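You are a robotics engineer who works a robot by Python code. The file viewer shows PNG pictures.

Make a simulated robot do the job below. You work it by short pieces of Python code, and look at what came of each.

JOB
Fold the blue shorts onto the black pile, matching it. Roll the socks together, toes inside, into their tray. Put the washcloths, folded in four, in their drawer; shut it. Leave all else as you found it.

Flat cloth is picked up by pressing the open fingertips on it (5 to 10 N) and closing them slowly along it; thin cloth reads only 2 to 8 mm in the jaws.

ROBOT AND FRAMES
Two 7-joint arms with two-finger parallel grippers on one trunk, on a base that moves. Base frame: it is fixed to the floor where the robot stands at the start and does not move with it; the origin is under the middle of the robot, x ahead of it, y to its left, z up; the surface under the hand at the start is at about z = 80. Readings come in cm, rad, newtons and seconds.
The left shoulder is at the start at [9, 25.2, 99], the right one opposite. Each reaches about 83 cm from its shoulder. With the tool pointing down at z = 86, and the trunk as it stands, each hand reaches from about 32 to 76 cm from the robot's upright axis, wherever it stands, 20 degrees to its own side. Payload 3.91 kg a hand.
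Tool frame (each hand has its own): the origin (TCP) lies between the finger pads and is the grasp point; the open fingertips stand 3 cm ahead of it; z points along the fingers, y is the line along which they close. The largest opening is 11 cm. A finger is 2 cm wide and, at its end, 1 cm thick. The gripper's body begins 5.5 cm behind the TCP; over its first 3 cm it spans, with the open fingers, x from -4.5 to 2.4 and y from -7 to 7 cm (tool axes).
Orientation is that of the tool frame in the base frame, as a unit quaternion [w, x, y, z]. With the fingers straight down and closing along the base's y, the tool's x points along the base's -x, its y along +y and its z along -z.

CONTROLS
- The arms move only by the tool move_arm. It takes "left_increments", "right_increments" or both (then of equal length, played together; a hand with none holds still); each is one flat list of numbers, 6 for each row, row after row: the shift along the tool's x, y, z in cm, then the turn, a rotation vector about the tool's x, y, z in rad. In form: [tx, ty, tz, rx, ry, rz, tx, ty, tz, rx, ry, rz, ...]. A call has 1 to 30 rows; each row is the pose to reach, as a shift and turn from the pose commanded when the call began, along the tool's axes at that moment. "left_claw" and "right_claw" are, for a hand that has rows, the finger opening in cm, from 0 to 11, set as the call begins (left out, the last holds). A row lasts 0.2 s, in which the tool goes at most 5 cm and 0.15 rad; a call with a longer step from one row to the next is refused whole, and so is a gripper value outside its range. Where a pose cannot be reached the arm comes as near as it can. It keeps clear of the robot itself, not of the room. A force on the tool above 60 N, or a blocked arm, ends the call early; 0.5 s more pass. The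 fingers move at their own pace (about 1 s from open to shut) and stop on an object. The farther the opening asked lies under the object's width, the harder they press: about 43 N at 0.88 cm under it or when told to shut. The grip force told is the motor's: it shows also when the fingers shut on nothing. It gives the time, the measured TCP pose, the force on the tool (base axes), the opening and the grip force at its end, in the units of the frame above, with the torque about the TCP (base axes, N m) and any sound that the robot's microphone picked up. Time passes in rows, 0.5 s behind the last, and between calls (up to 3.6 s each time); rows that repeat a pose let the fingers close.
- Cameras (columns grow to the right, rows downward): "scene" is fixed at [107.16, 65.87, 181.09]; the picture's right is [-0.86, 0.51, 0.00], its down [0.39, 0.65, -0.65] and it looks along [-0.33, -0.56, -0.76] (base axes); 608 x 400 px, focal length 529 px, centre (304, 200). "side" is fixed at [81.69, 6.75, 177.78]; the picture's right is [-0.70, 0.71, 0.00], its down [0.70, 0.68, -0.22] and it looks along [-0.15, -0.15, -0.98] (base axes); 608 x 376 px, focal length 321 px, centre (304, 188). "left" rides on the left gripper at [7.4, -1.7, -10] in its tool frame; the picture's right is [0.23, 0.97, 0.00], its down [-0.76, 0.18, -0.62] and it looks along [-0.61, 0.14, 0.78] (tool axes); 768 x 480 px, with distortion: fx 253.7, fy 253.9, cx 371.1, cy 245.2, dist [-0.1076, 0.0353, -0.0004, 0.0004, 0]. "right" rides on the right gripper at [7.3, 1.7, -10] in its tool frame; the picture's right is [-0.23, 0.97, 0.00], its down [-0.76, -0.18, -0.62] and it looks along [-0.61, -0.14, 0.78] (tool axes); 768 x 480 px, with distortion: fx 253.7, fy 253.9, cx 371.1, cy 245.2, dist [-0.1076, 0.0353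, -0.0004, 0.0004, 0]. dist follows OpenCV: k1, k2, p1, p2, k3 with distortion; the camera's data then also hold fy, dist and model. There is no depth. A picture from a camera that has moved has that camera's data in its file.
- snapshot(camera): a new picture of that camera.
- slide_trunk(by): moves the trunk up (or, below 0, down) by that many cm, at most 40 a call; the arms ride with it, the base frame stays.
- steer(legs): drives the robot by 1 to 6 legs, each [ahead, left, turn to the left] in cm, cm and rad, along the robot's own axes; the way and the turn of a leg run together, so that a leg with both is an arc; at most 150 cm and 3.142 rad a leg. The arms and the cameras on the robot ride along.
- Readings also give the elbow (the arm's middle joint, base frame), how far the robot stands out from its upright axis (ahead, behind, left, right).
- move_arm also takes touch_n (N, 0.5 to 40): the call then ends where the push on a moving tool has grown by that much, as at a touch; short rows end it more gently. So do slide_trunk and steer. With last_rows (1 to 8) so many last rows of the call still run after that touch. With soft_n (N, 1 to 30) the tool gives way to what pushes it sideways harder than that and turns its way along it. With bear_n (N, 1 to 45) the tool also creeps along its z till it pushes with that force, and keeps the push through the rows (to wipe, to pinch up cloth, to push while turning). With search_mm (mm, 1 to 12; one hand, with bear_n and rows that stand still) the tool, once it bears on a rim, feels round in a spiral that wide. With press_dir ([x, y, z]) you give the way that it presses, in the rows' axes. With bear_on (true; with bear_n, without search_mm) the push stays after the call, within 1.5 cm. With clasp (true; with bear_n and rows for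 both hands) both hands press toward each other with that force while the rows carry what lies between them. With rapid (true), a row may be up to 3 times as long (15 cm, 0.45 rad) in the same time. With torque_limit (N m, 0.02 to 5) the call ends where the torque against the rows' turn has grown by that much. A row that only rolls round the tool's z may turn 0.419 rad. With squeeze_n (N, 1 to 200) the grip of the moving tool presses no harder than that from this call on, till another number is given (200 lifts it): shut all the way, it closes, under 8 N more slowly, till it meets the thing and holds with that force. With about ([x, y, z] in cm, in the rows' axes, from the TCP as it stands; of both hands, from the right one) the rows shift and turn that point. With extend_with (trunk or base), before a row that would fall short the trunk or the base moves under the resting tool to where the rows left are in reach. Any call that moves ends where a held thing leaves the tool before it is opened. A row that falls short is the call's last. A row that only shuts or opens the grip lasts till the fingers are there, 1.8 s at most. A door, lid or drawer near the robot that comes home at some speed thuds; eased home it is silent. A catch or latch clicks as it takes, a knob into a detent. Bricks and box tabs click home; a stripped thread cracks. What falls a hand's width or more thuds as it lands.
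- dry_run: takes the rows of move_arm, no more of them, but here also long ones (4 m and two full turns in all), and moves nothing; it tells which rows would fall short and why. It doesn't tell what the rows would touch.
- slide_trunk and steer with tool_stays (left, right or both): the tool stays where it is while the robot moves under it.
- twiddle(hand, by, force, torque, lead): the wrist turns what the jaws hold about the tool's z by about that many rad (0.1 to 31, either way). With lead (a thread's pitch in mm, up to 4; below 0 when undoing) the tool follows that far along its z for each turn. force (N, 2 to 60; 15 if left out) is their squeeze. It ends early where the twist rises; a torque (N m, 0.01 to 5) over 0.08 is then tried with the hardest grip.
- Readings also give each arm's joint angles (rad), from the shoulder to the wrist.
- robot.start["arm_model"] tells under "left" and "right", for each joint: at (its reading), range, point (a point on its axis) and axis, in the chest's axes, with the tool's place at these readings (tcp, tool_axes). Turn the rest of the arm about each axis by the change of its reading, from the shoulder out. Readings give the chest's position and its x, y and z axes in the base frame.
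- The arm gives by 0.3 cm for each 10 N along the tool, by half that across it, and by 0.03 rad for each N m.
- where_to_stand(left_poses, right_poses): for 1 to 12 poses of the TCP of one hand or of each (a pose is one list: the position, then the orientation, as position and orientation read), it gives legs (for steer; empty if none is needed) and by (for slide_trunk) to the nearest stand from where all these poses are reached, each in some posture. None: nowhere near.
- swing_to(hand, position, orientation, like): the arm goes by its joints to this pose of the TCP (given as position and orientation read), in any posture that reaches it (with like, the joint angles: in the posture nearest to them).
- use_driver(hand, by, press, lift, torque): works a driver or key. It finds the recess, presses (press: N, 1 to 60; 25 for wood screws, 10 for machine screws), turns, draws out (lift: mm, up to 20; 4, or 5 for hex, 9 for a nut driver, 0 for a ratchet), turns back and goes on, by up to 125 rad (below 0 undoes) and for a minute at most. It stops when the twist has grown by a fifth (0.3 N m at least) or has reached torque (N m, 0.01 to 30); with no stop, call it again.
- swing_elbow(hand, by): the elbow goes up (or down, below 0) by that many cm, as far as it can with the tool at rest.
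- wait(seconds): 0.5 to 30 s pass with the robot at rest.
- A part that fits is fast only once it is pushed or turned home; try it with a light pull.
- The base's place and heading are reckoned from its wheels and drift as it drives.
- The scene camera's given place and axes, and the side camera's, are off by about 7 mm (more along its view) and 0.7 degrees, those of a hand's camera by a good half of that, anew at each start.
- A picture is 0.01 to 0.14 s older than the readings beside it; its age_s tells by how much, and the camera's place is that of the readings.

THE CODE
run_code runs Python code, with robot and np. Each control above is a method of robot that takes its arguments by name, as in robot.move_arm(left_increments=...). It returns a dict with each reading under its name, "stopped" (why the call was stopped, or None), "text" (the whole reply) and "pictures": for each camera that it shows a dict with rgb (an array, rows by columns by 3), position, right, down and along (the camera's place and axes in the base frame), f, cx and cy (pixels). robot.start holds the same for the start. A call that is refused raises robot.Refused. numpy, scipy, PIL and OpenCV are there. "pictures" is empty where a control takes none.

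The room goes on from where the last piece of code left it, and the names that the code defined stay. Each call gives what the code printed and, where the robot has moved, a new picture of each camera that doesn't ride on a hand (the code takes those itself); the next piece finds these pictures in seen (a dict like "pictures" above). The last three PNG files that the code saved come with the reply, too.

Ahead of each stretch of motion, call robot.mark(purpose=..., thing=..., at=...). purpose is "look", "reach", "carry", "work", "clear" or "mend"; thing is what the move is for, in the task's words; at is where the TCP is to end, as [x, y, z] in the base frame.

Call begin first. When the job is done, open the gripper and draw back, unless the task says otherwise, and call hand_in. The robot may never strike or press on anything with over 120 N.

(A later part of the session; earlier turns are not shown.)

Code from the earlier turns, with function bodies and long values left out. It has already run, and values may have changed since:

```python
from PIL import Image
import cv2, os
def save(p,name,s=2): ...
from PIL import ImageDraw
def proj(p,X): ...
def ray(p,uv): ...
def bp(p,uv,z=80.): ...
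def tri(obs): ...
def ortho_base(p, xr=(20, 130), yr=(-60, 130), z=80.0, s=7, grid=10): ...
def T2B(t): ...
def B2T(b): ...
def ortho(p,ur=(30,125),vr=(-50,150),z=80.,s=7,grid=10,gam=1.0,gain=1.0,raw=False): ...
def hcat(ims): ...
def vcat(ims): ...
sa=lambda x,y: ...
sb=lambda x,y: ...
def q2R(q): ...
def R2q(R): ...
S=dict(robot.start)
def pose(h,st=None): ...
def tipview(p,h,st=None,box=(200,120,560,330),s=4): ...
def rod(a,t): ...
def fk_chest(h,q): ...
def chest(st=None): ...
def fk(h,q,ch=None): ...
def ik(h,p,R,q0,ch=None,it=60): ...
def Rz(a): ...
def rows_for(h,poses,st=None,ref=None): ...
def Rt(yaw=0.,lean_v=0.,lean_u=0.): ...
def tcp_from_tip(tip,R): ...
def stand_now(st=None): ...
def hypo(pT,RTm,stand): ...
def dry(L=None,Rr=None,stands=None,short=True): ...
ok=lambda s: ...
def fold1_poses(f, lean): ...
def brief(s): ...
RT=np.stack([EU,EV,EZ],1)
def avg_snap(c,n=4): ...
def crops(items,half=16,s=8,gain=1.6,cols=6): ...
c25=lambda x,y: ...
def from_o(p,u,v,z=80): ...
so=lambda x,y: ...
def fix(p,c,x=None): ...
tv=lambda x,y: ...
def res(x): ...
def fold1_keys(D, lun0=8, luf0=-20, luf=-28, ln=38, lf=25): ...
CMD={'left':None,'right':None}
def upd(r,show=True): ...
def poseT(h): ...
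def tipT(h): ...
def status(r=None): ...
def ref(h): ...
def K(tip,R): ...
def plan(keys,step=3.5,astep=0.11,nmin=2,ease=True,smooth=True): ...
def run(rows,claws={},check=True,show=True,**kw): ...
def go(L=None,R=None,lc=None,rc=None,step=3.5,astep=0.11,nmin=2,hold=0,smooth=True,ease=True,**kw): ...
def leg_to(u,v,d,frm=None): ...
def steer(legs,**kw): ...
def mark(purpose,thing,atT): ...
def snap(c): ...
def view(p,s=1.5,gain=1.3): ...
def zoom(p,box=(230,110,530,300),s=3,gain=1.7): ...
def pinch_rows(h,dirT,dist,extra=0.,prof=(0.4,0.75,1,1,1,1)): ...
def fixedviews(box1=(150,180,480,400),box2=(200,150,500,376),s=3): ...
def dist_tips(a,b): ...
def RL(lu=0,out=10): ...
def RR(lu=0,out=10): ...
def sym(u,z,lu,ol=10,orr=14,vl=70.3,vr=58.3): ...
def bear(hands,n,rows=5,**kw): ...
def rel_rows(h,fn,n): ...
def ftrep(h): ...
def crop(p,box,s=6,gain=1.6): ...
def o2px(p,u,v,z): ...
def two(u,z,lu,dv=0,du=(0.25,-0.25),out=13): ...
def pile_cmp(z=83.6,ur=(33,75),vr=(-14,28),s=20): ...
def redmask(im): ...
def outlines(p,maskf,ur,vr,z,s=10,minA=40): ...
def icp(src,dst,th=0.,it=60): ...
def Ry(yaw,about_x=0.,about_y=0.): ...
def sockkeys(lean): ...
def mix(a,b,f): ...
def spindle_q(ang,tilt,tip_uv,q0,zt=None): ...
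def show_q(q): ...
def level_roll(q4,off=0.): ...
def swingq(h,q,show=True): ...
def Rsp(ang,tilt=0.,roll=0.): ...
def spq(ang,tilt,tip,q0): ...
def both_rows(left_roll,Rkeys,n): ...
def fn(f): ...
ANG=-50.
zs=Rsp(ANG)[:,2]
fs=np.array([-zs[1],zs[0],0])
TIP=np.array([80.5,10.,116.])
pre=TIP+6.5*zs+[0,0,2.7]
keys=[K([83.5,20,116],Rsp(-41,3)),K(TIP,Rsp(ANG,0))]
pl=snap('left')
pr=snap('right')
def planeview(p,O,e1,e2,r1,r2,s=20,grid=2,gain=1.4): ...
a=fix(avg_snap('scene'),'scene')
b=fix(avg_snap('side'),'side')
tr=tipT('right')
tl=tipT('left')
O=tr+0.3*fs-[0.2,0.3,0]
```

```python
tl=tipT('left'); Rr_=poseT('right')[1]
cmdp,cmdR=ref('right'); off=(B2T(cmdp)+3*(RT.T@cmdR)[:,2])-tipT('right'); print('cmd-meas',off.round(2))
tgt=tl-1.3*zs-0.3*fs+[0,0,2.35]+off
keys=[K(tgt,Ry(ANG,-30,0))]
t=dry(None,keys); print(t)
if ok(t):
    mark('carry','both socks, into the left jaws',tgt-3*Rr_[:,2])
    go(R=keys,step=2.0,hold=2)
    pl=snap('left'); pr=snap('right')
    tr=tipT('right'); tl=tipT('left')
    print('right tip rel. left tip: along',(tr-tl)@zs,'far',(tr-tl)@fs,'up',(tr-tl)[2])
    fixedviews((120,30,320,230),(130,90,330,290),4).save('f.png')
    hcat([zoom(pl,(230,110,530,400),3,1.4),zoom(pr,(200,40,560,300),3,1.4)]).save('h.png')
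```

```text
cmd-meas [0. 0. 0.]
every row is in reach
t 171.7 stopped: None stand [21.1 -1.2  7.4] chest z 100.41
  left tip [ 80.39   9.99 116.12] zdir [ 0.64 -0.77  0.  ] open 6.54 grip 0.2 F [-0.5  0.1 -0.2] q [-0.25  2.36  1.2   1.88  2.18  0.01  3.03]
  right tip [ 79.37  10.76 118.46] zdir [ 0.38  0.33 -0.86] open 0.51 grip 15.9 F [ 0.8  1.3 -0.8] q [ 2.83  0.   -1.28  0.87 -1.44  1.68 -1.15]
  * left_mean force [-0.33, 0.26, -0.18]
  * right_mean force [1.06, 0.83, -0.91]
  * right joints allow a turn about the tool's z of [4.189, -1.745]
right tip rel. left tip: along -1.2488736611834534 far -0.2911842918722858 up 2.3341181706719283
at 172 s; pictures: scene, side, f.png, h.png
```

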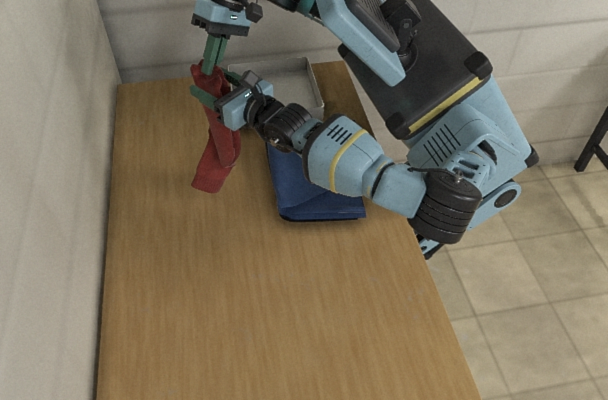

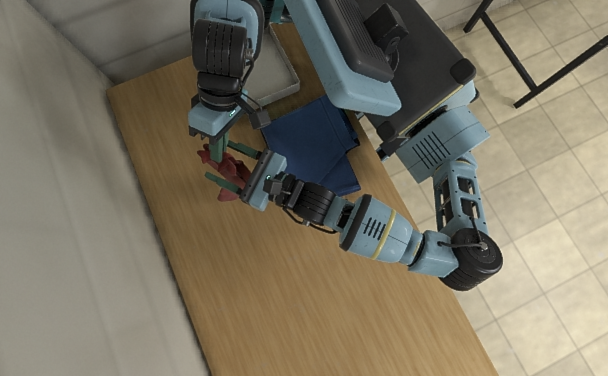

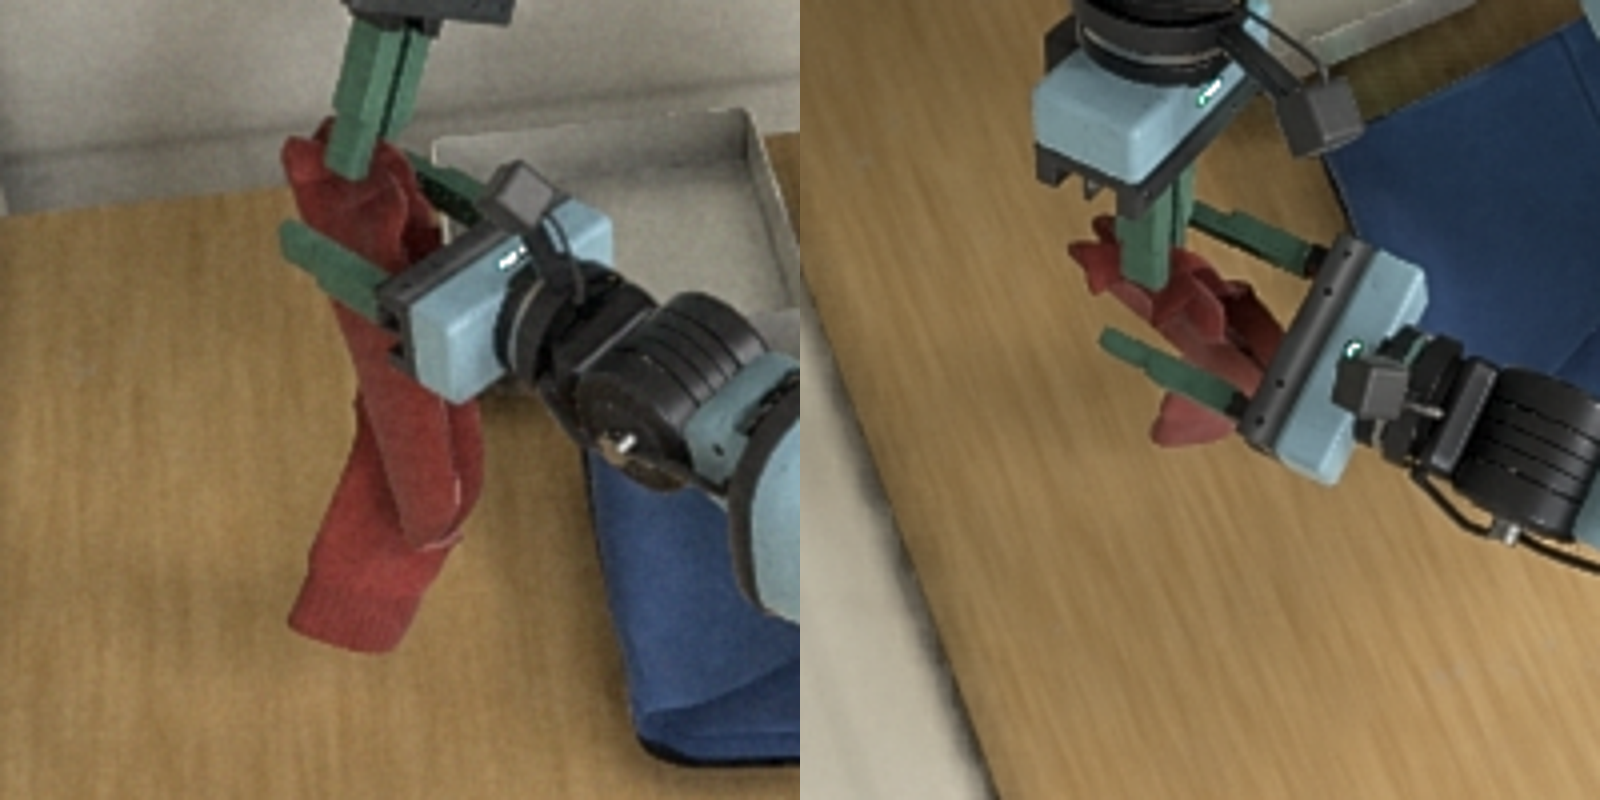

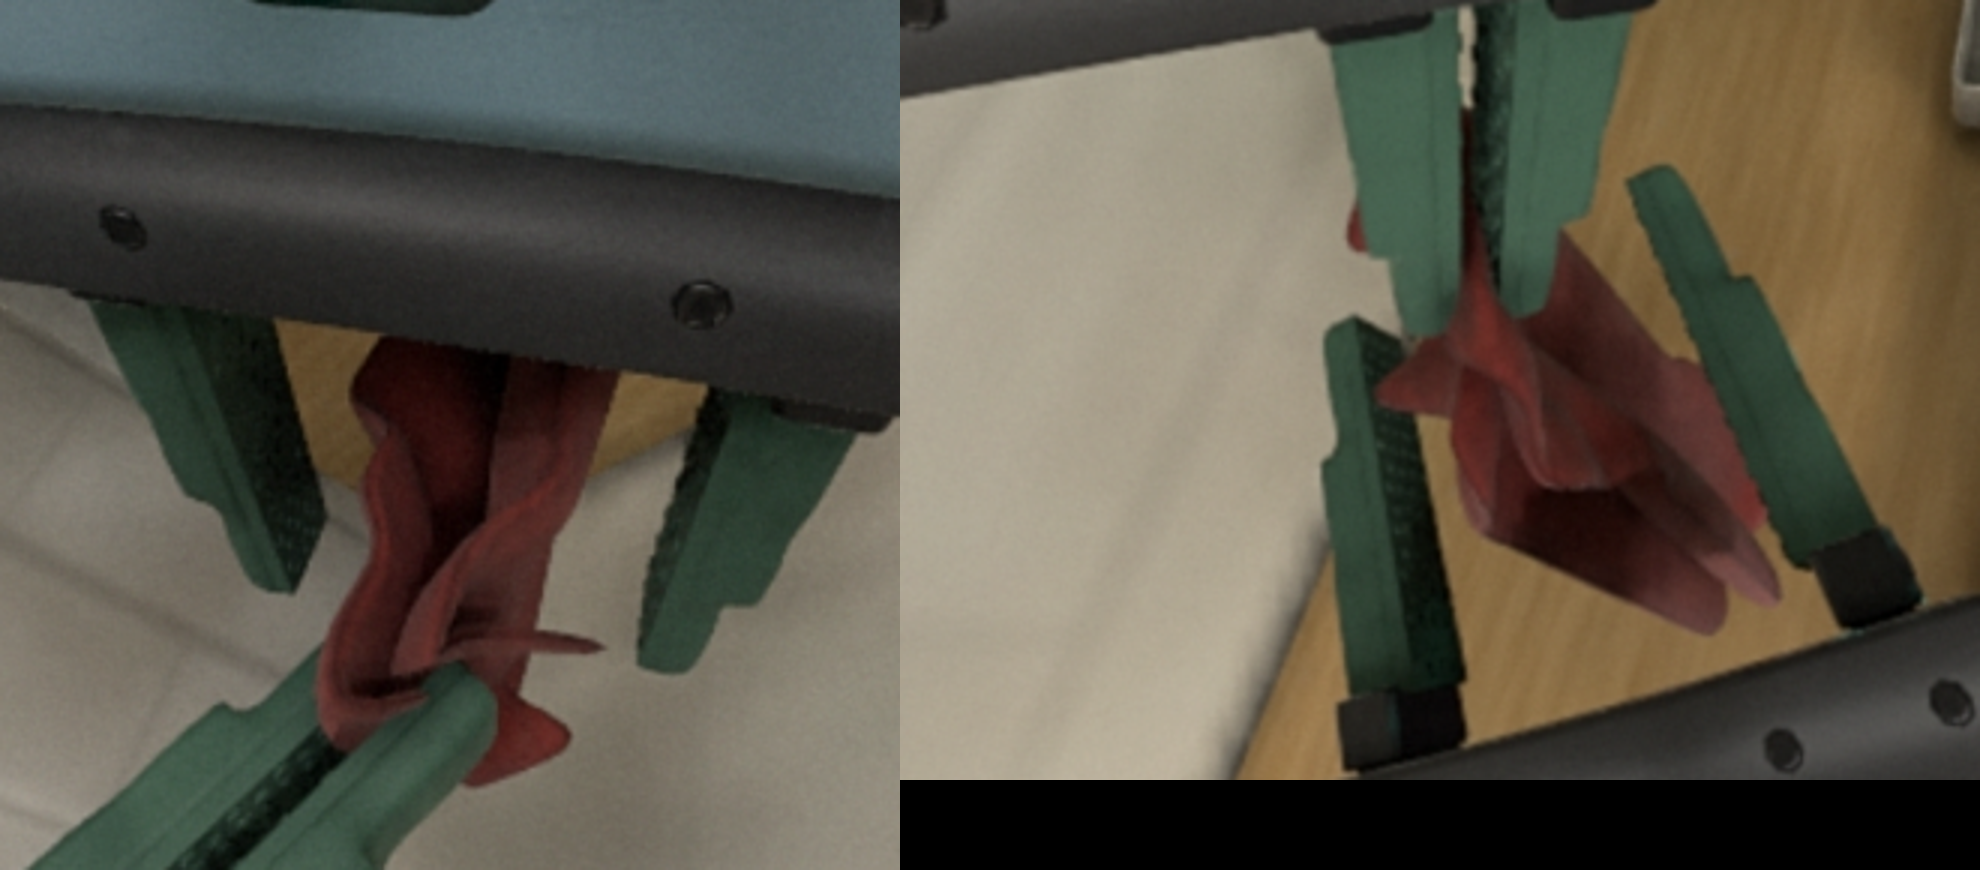

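```python
mark('reach','clamp both socks just under the toes',poseT('left')[0])
r=robot.move_arm(left_increments=[0.]*6*2,left_claw=0.,squeeze_n=12); upd(r)
if S['left_opening']>1.0:
    r=robot.move_arm(left_increments=[0.]*6*5); upd(r)
pl=snap('left'); pr=snap('right')
hcat([zoom(pl,(230,110,530,400),3,1.4),zoom(pr,(200,40,560,300),3,1.4)]).save('h.png')
tl=tipT('left'); tr=tipT('right'); Rr_=poseT('right')[1]
wait_tip=tl+6*zs-4*fs+[0,0,8]
keys=[K(tr-3.5*Rr_[:,2]+0.3*zs,Rr_),K(wait_tip,Ry(ANG,-32,-12))]
print(dry(None,keys))
```

```text
t 177.6 stopped: None stand [21.1 -1.2  7.4] chest z 100.41
  left tip [ 80.41  10.03 116.13] zdir [ 0.64 -0.77  0.01] open 0.44 grip 14.4 F [-0.1  0.6 -0.3] q [-0.25  2.36  1.2   1.88  2.18  0.01  3.03]
  right tip [ 79.38  10.74 118.45] zdir [ 0.38  0.32 -0.86] open 0.53 grip 16.2 F [ 0.5  0.7 -0.8] q [ 2.83  0.   -1.28  0.87 -1.44  1.68 -1.15]
  * left_mean force [-0.18, 0.37, -0.21]
  * right_mean force [0.99, 0.77, -0.8]
  * left joints allow a turn about the tool's z of [6.283, -0.524]
every row is in reach
at 178 s; pictures: scene, side, h.png
```

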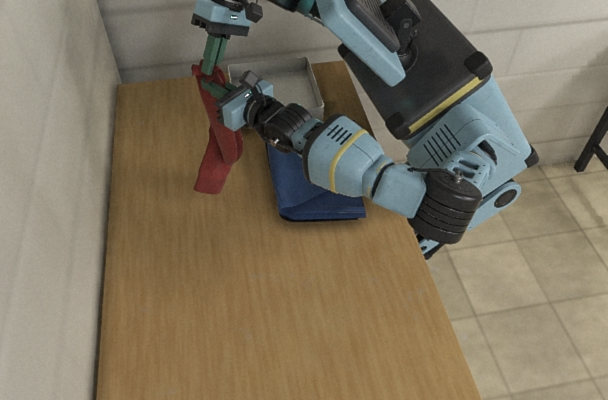

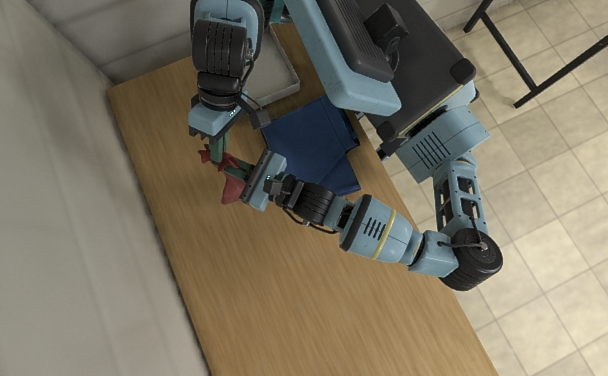

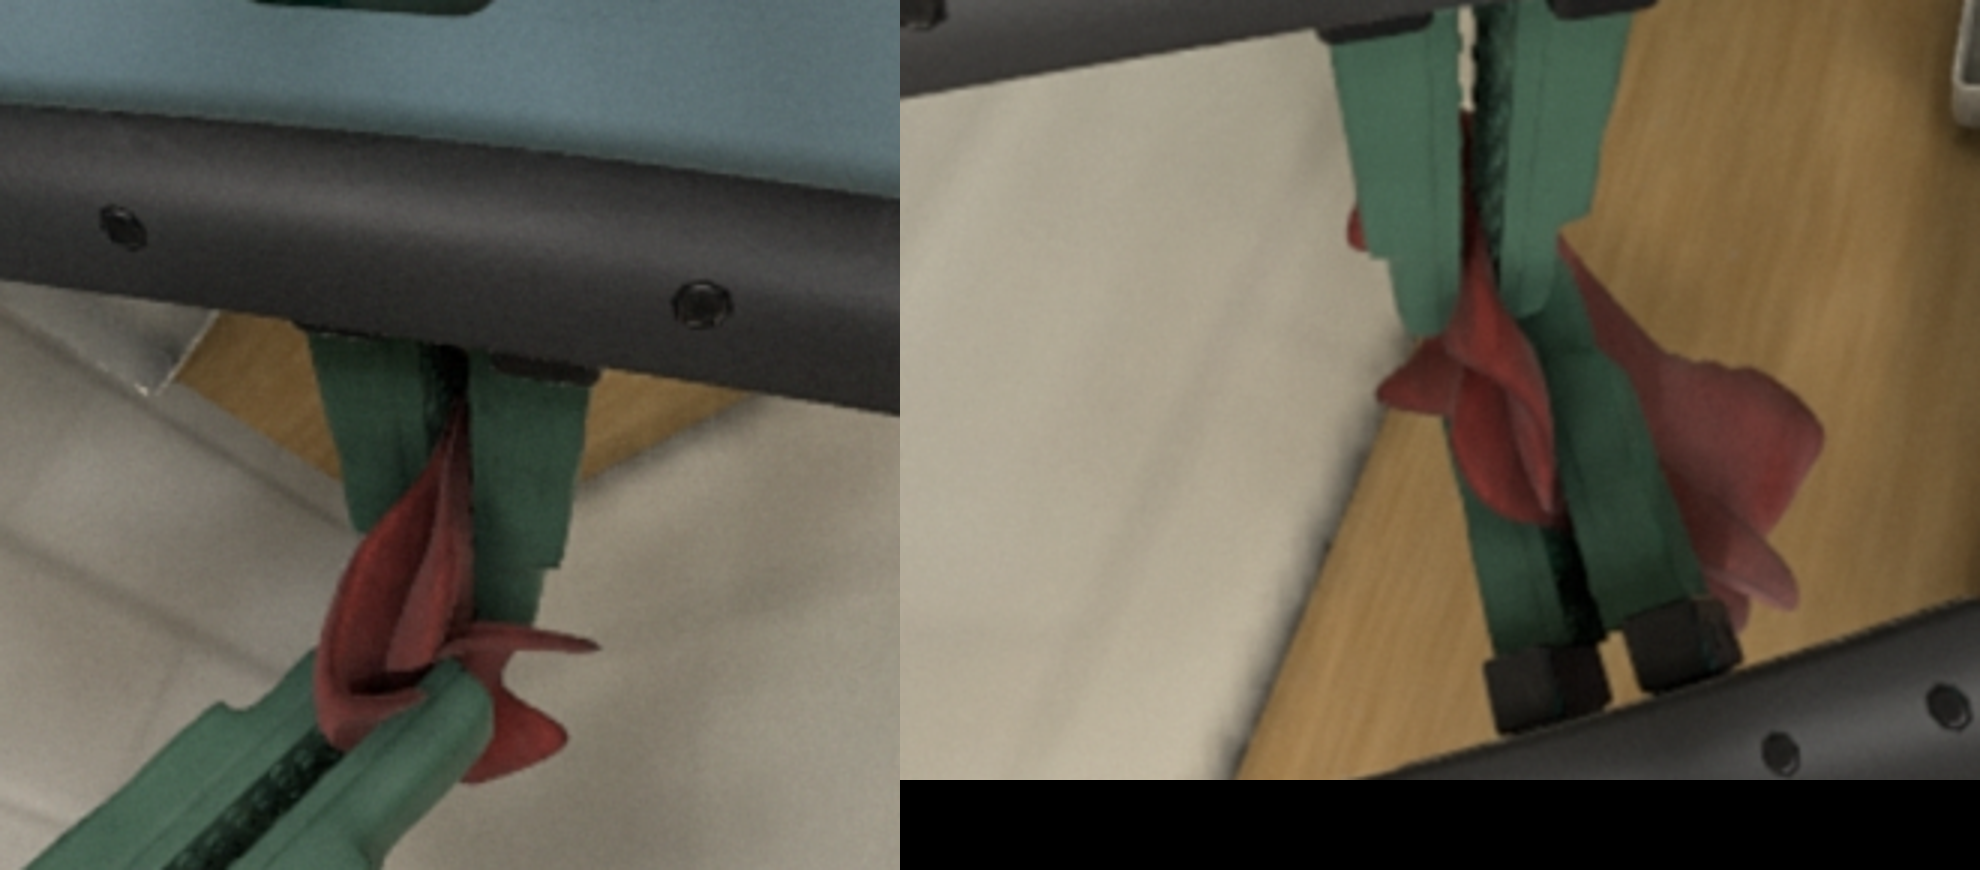

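```python
mark('clear','let go of the toes',wait_tip)
go(R=[K(tr-0.4*Rr_[:,2],Rr_)],rc=2.2,nmin=3,squeeze_n=200,show=False)
go(R=keys,step=3,show=False)
def roll(th,rate=0.26,**kw):
    n=int(np.ceil(abs(th)/rate))+1; w=np.ones(n); w[0]=w[-1]=0.5; a=np.cumsum(w)/w.sum()*th
    lr=[]
    for t in a: lr+=[0,0,0,0,0,float(t)]
    t=robot.dry_run(left_increments=lr)['text']
    if not ok(t): raise RuntimeError(t)
    r=robot.move_arm(left_increments=lr,**kw); CMD['left']=None; return upd(r)
mark('work','roll the socks up from the toes',poseT('left')[0])
roll(3.5); ROLL=3.5
def look_roll():
    global pl,pr
    pl=snap('left'); pr=snap('right')
    fixedviews((130,30,330,230),(140,90,340,290),4).save('f.png')
    hcat([zoom(pl,(200,110,560,400),2.6,1.4),zoom(pr,(200,0,560,290),2.6,1.4)]).save('h.png')
look_roll()
```

```text
t 184.2 stopped: None stand [21.1 -1.2  7.4] chest z 100.33
  left tip [ 80.39  10.01 116.14] zdir [ 0.64 -0.77  0.01] open 0.44 grip 13.8 F [-0.2  0.3 -0.7] q [-0.03  2.45  0.91  1.88  1.66  0.21  0.18]
  right tip [ 81.19   2.89 124.11] zdir [ 0.27  0.49 -0.83] open 2.23 grip 0.0 F [1.  1.9 0. ] q [ 2.86  0.11 -1.17  0.67 -1.34  1.77 -1.4 ]
  * left joints allow a turn about the tool's z of [3.142, -4.014]
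at 185 s; pictures: scene, side, f.png, h.png
```

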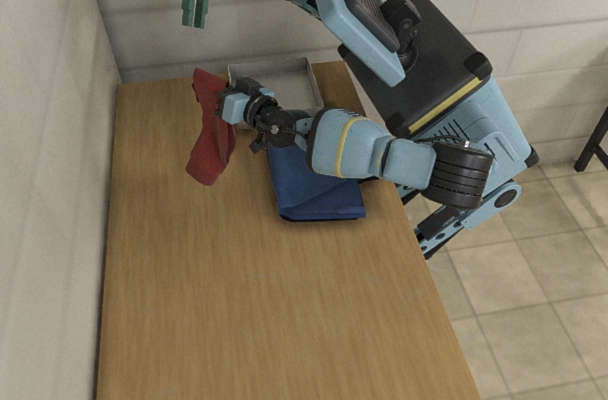

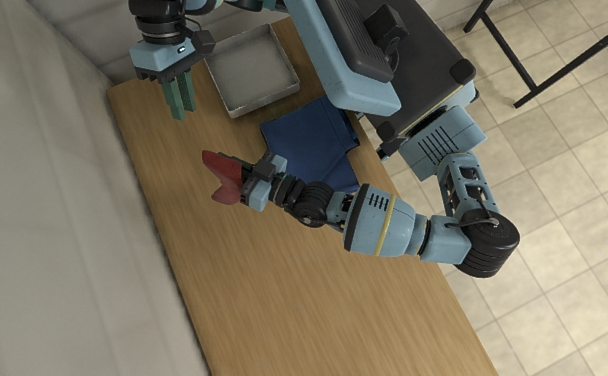

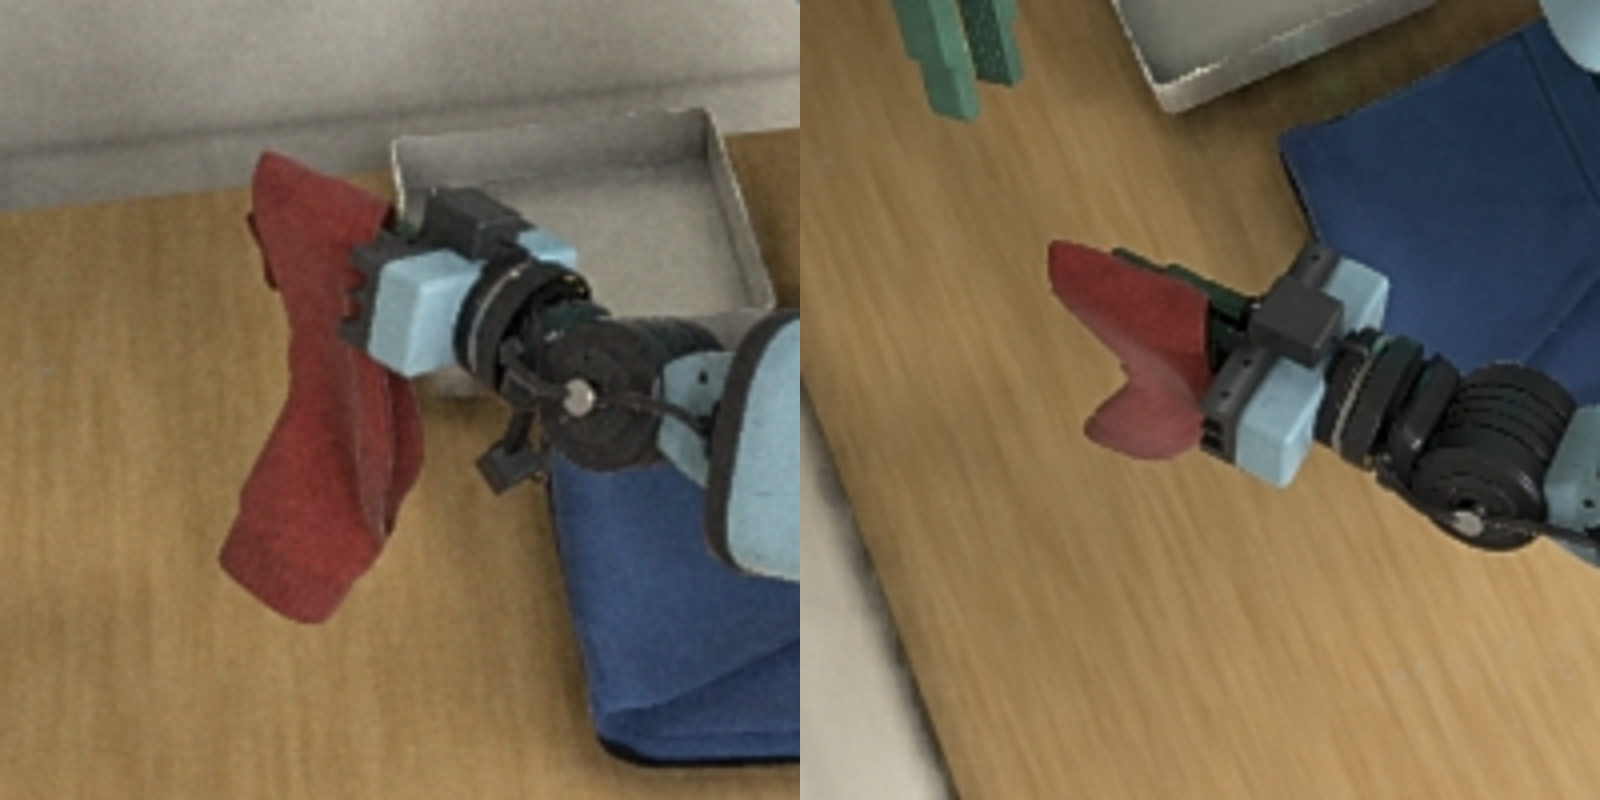

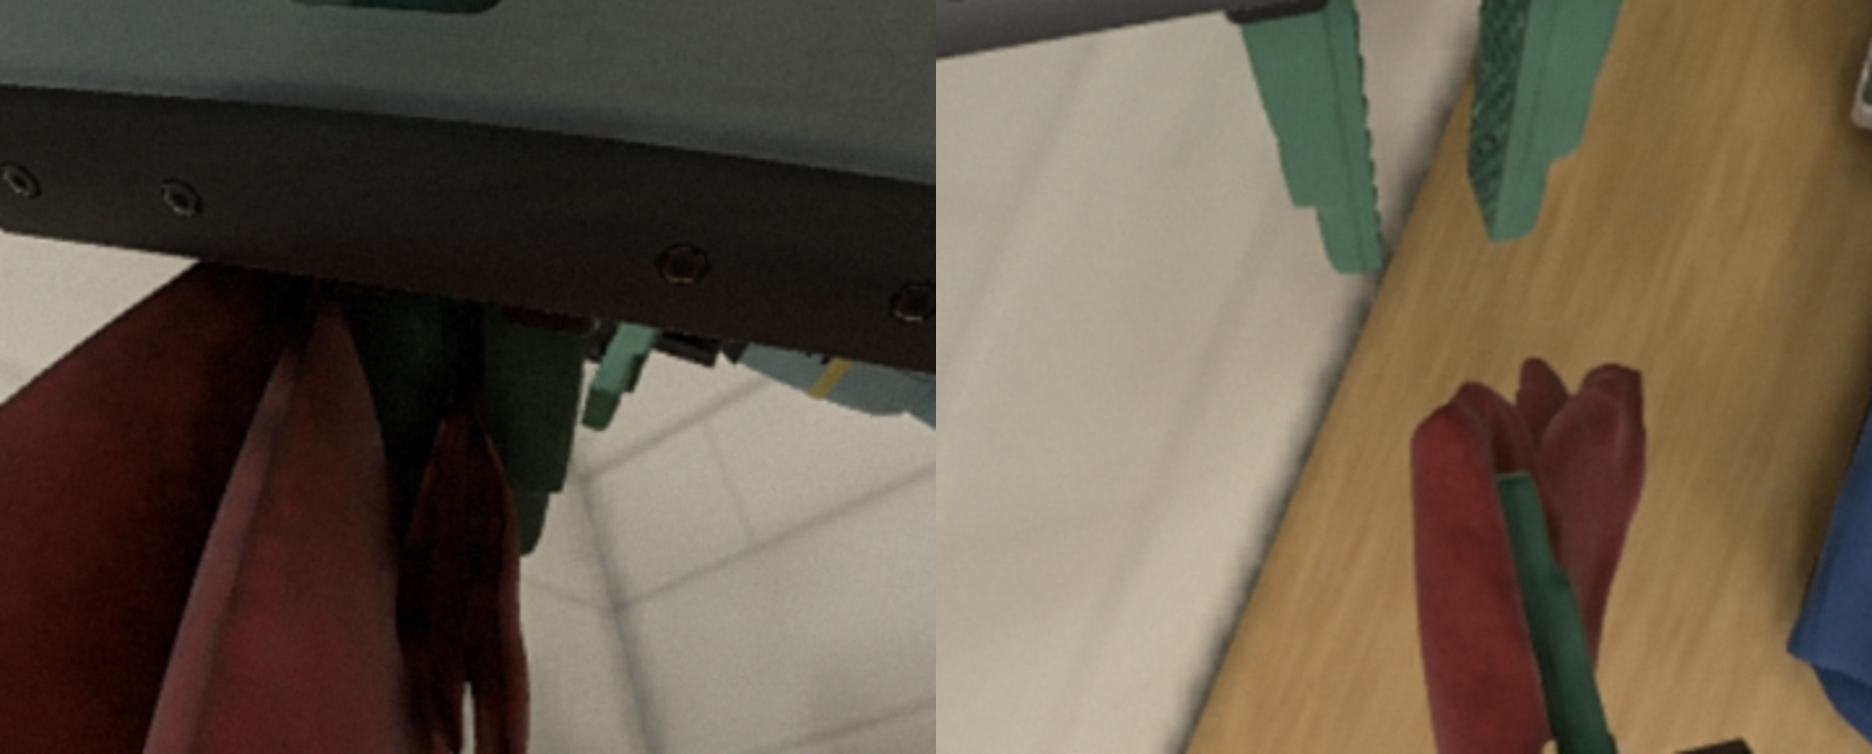

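```python
rows=[]
for k in range(1,28): rows+=[0,0,0,0,0,0.255*k]
print(robot.dry_run(left_increments=rows)['text'])
p,R,pts,ax=fk('left',S['left_joint angles']); fa=-B2T(ax[4]); print('forearm dir',fa.round(3),np.degrees(np.arctan2(fa[1],fa[0])),np.degrees(np.arcsin(fa[2])))
show_q(S['left_joint angles'])
hcat([view(pl,1.2),view(pr,1.2)]).save('h.png')
```

```text
left hand would fall short: row 14, 15, 16, 26, 27 (row 14: joint 2, 7 at its end (1 is at the shoulder); short by 0.2 cm and 0.262 rad; another posture of the arm reaches the last pose; with extend_with the robot looks for a place from which the rows are in reach)
forearm dir [ 0.705 -0.689 -0.168] -44.32839275601757 -9.695438582298431
q [-0.03  2.45  0.91  1.88  1.66  0.21  0.18] tip [ 80.4  10.  116.1] z [ 0.64 -0.77  0.01] y [0.72 0.6  0.35] x [ 0.27  0.22 -0.94] elbow [ 42.8  46.6 119.4]
at 185 s; pictures: scene, side, h.png
```

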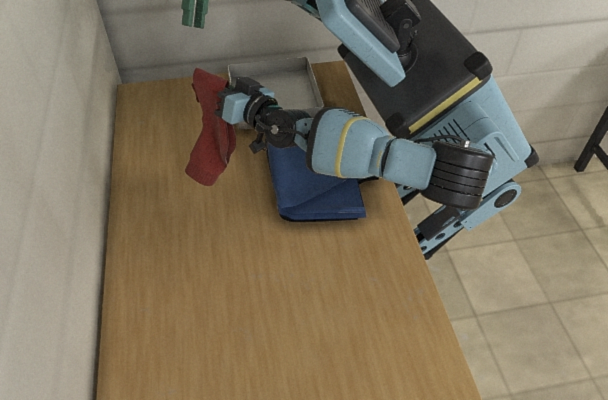

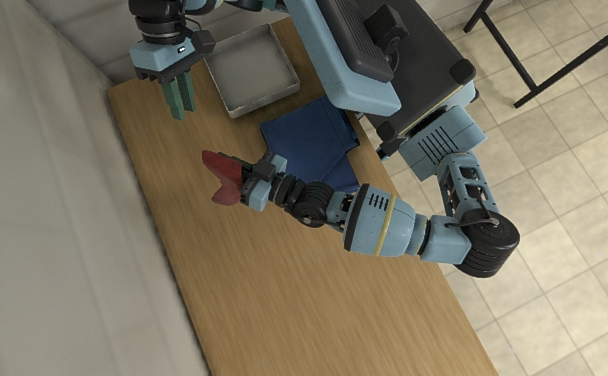

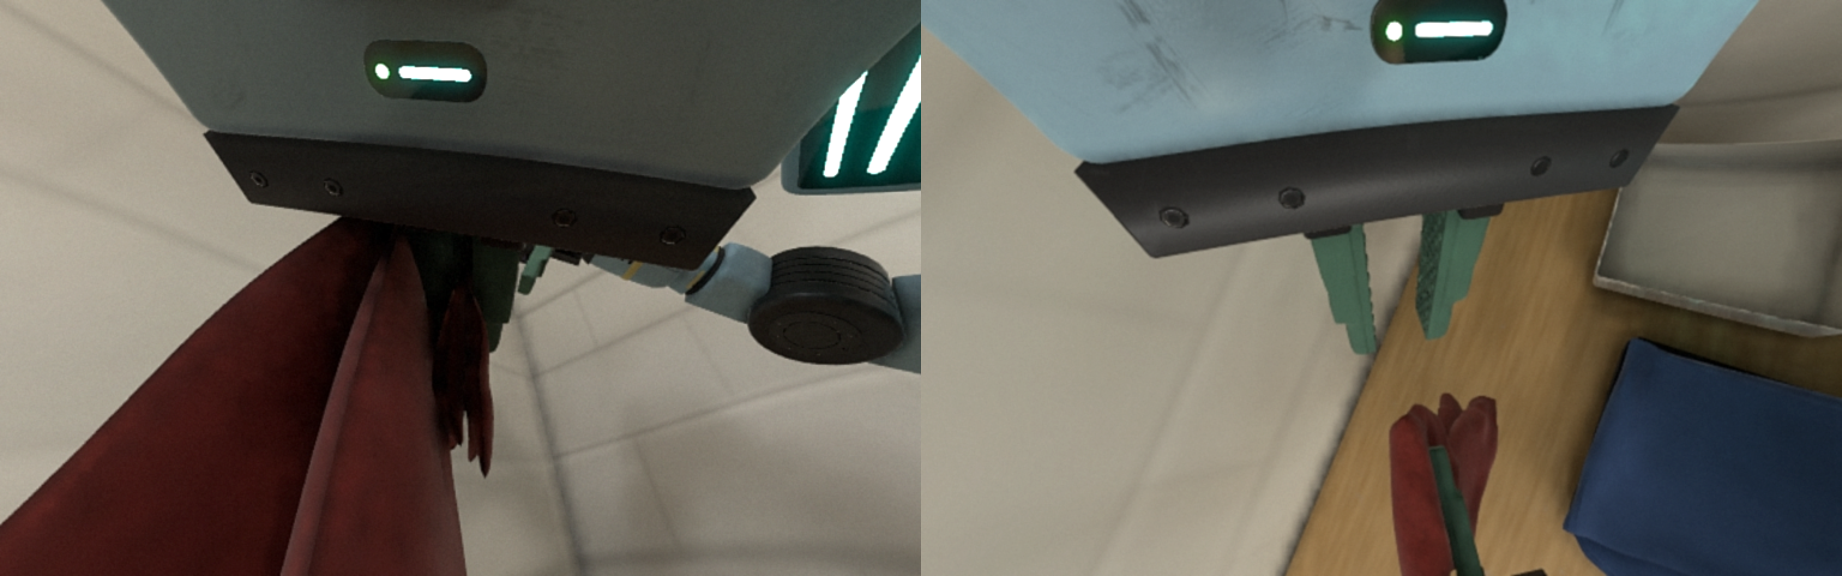

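```python
tl=tipT('left')
def wind_path(ang,tilt,tip,r0,r1,frac=0.4,n=28,a0=ANG,t0=0.,tip0=None):
    tip0=tl if tip0 is None else tip0; out=[]
    for k in range(1,n+1):
        f=k/n; g=min(1,f/frac)
        out.append(K(tip0+(np.array(tip)-tip0)*g,Rsp(a0+(ang-a0)*g,t0+(tilt-t0)*g,r0+(r1-r0)*f)))
    return out
for ang,tilt,tip in ((-50,0,[78.5,12,116]),(-45,0,[81,15,116]),(-45,0,[80,16,112]),(-45,10,[80,16,116]),(-45,15,[80,16,118]),(-50,10,[78,12,116]),(-50,10,[78,12,110]),(-50,20,[78,12,116]),(-50,0,[78,12,108]),(-50,0,[78,12,121]),(-55,10,[75,9,112])):
    print(ang,tilt,tip,brief(dry(wind_path(ang,tilt,tip,3.5,3.5+7.56),None))[:170])
```

```text
-50 0 [78.5, 12, 116] ok
-45 0 [81, 15, 116] ok
-45 0 [80, 16, 112] ok
-45 10 [80, 16, 116] ok
-45 15 [80, 16, 118] ok
-50 10 [78, 12, 116] ok
-50 10 [78, 12, 110] left  row 11 (row 11: joint 2, 7 at its end (1 is at the shoulder); short by 0.3 cm and 0.122 rad
-50 20 [78, 12, 116] left  row 11 (row 11: joint 2, 7 at its end (1 is at the shoulder); short by 0.2 cm and 0.122 rad
-50 0 [78, 12, 108] ok
-50 0 [78, 12, 121] left  row 12 (row 12: joint 2, 7 at its end (1 is at the shoulder); short by 0.2 cm and 0.541 rad
-55 10 [75, 9, 112] left  row 11 (row 11: joint 2, 7 at its end (1 is at the shoulder); short by 0.2 cm and 0.07 rad
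at 185 s; pictures: scene, side
```

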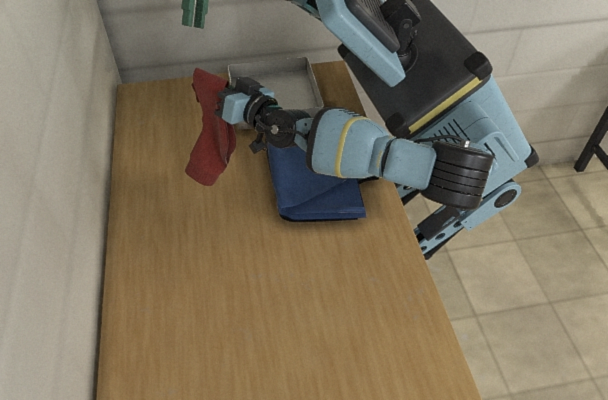

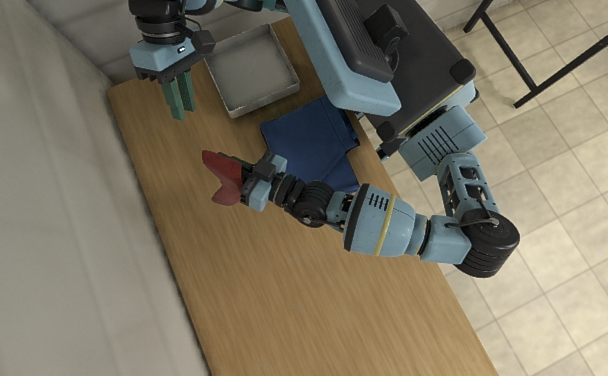

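```python
def wind(th,tip,rate=0.24,**kw):
    global ROLL
    p,R=poseT('left'); d=R.T@(np.array(tip)-tipT('left'))
    n=int(np.ceil(abs(th)/rate))+1; w=np.ones(n); w[0]=w[-1]=0.5; a=np.cumsum(w)/w.sum()
    lr=[]
    for f in a: lr+=[float(x) for x in d*f]+[0,0,float(th*f)]
    t=robot.dry_run(left_increments=lr)['text']
    if not ok(t): raise RuntimeError(t)
    r=robot.move_arm(left_increments=lr,**kw); CMD['left']=None; ROLL+=th; return upd(r)
mark('work','roll the socks up from the toes',np.array([78.3,12.3,113])-3*zs)
wind(2.78,[78.3,12.3,113]); look_roll()
```

```text
Traceback (most recent call last):
  File "code88", line 11, in <module>
    wind(2.78,[78.3,12.3,113]); look_roll()
    ~~~~^^^^^^^^^^^^^^^^^^^^^^
  File "code88", line 9, in wind
    r=robot.move_arm(left_increments=lr,**kw); CMD['left']=None; ROLL+=th; return upd(r)
Refused: row 2 steps farther than a row can; nothing moved
at 185 s; pictures: scene, side
```

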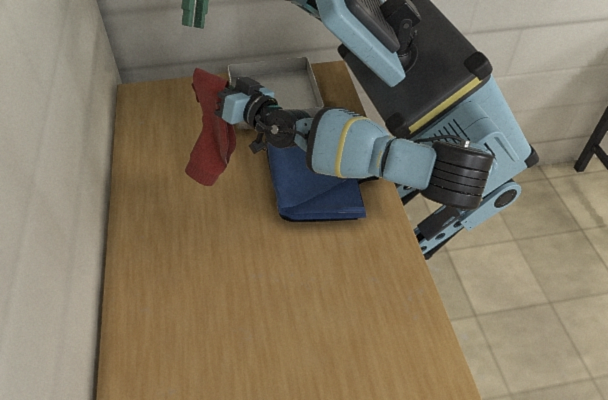

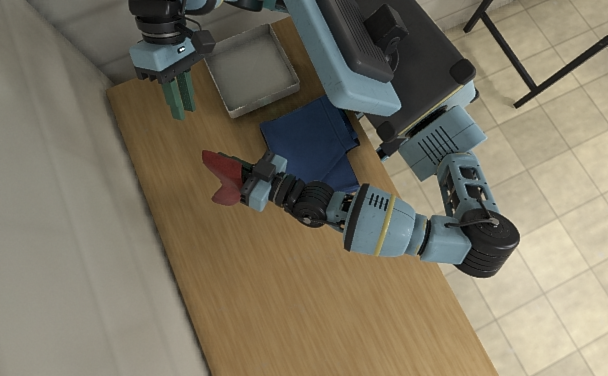

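```python
wind(2.78,[78.3,12.3,113],rate=0.147); look_roll()
```

```text
t 189.6 stopped: None stand [21.1 -1.2  7.4] chest z 100.41
  left tip [ 78.29  12.22 112.98] zdir [ 0.64 -0.77  0.  ] open 0.44 grip 14.3 F [-0.4  0.1 -0.1] q [ 0.09  2.44  0.69  2.    1.76  0.36 -2.7 ]
  right tip [ 81.19   2.86 124.11] zdir [ 0.27  0.49 -0.83] open 2.23 grip 0.0 F [ 1.   1.4 -0.2] q [ 2.85  0.11 -1.17  0.68 -1.34  1.77 -1.4 ]
  * left joints allow a turn about the tool's z of [0.349, -6.283]
at 190 s; pictures: scene, side, f.png, h.png
```

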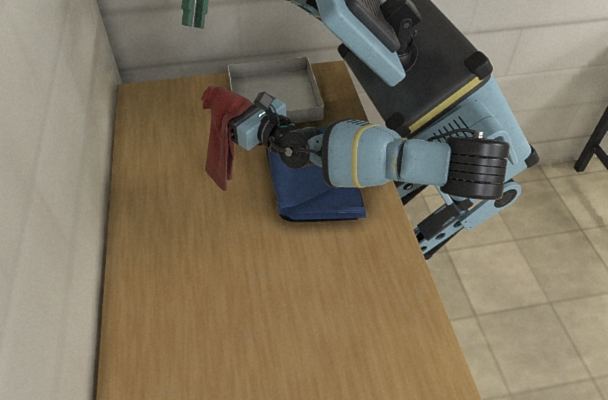

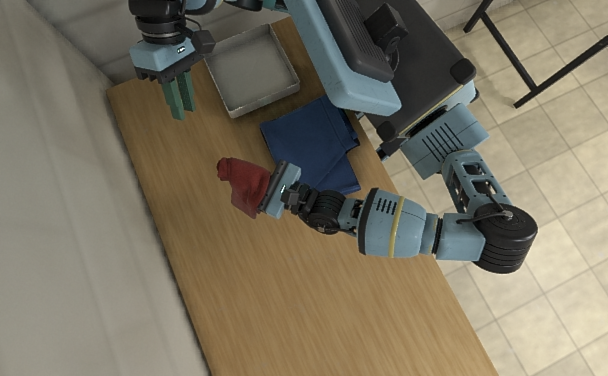

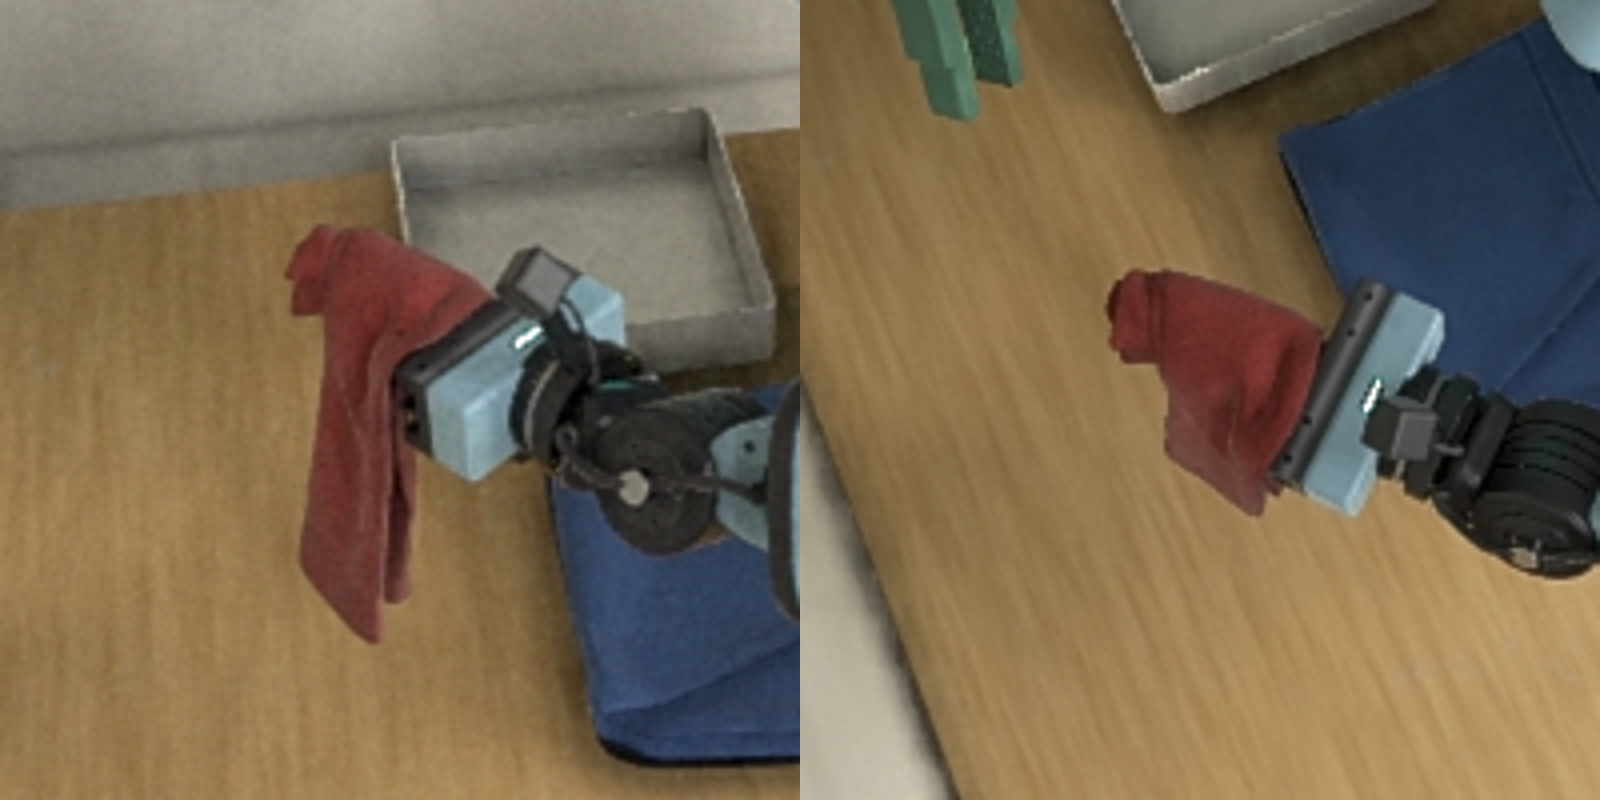

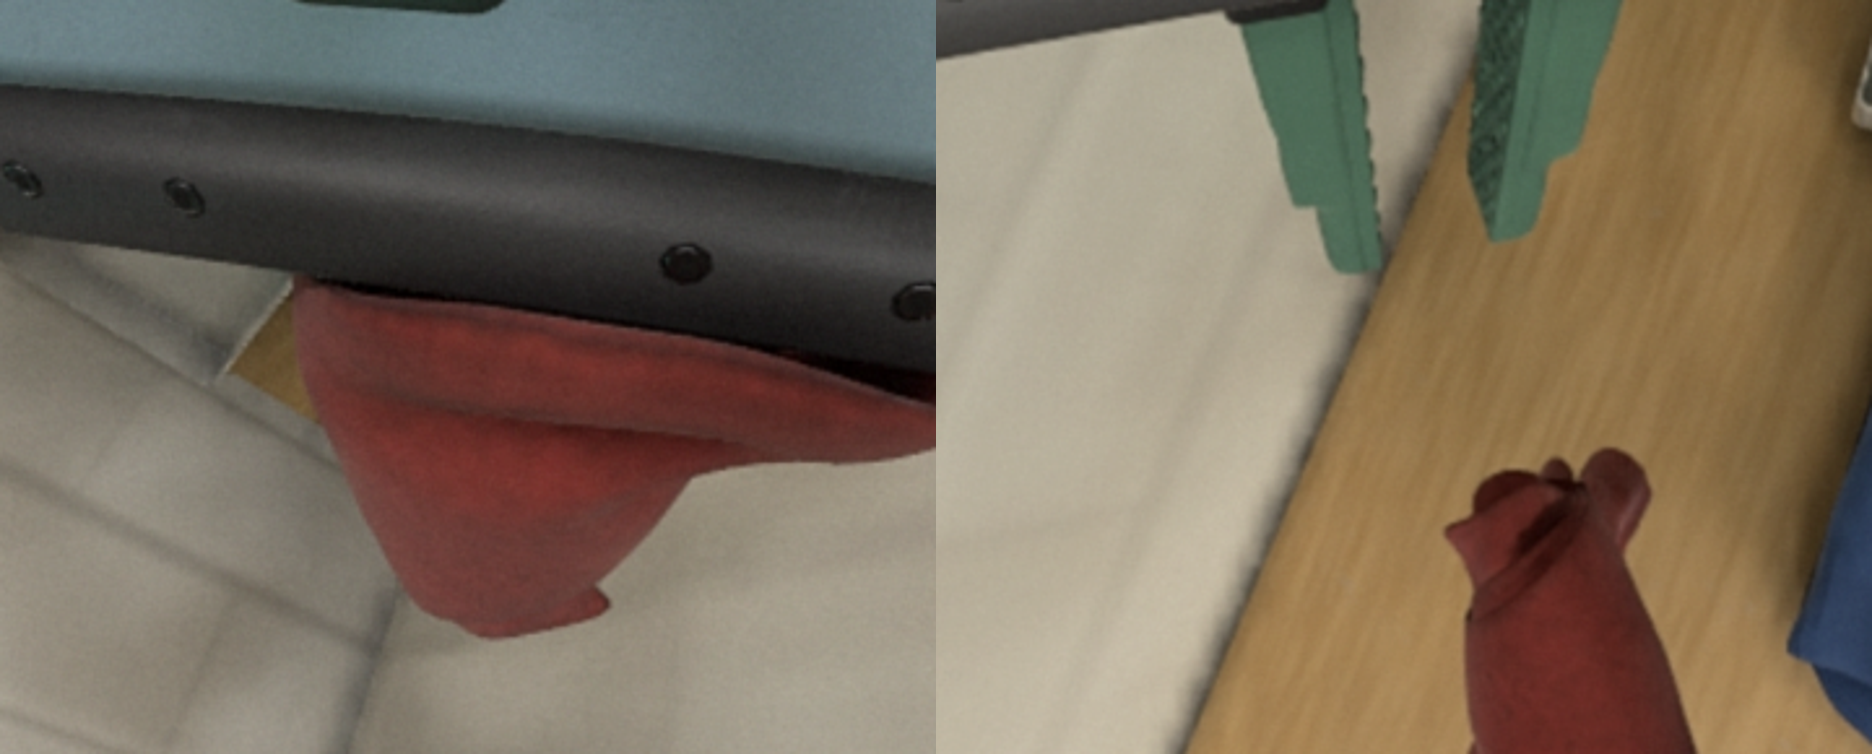

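```python
q=np.array(S['left_joint angles']); q6=q.copy(); q6[5]=0; show_q(q); show_q(q6)
p,R,pts,ax=fk('left',q6); z=B2T(R[:,2]); an=np.degrees(np.arctan2(z[1],z[0])); ti=np.degrees(np.arcsin(z[2])); t6=B2T(p)+3*z; print(an,ti,t6)
tl=tipT('left')
for ang,tilt,tip in ((an,ti,t6),(-45,-15,[79,14,107]),(-46,-15,[78,12,105]),(-48,-15,[77,10,104])):
    path=[K(tip,Rsp(ang,tilt,ROLL+0.2))]+[K(tip,Rsp(ang,tilt,ROLL+0.2+0.2*k)) for k in range(1,27)]
    print(round(ang),round(tilt),np.round(tip,1),brief(dry(path,None))[:170])
hcat([view(pl,1.2),view(pr,1.2)]).save('h.png')
```

```text
q [ 0.09  2.44  0.69  2.    1.76  0.36 -2.7 ] tip [ 78.3  12.2 113. ] z [ 0.64 -0.77  0.  ] y [-0.77 -0.64  0.01] x [0.   0.01 1.  ] elbow [ 40.3  46.9 120.9]
q [ 0.09  2.44  0.69  2.    1.76  0.   -2.7 ] tip [ 79.9  15.4 105.9] z [ 0.71 -0.62 -0.32] y [-0.66 -0.75 -0.02] x [ 0.23 -0.22  0.95] elbow [ 40.3  46.9 120.9]
-41.17193474498069 -18.491386667367955 [ 79.91505185  15.37875948 105.92562929]
-41 -18 [ 79.9  15.4 105.9] ok
-45 -15 [ 79  14 107] ok
-46 -15 [ 78  12 105] left  row 2, 3, 4 (row 2: joint 2, 7 at its end (1 is at the shoulder); short by 0.2 cm and 0.105 rad
-48 -15 [ 77  10 104] left  row 1, 2, 3, 4, 5 (row 1: joint 2, 7 at its end (1 is at the shoulder); short by 0.8 cm and 0.035 rad
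at 194 s; pictures: scene, side, h.png
```

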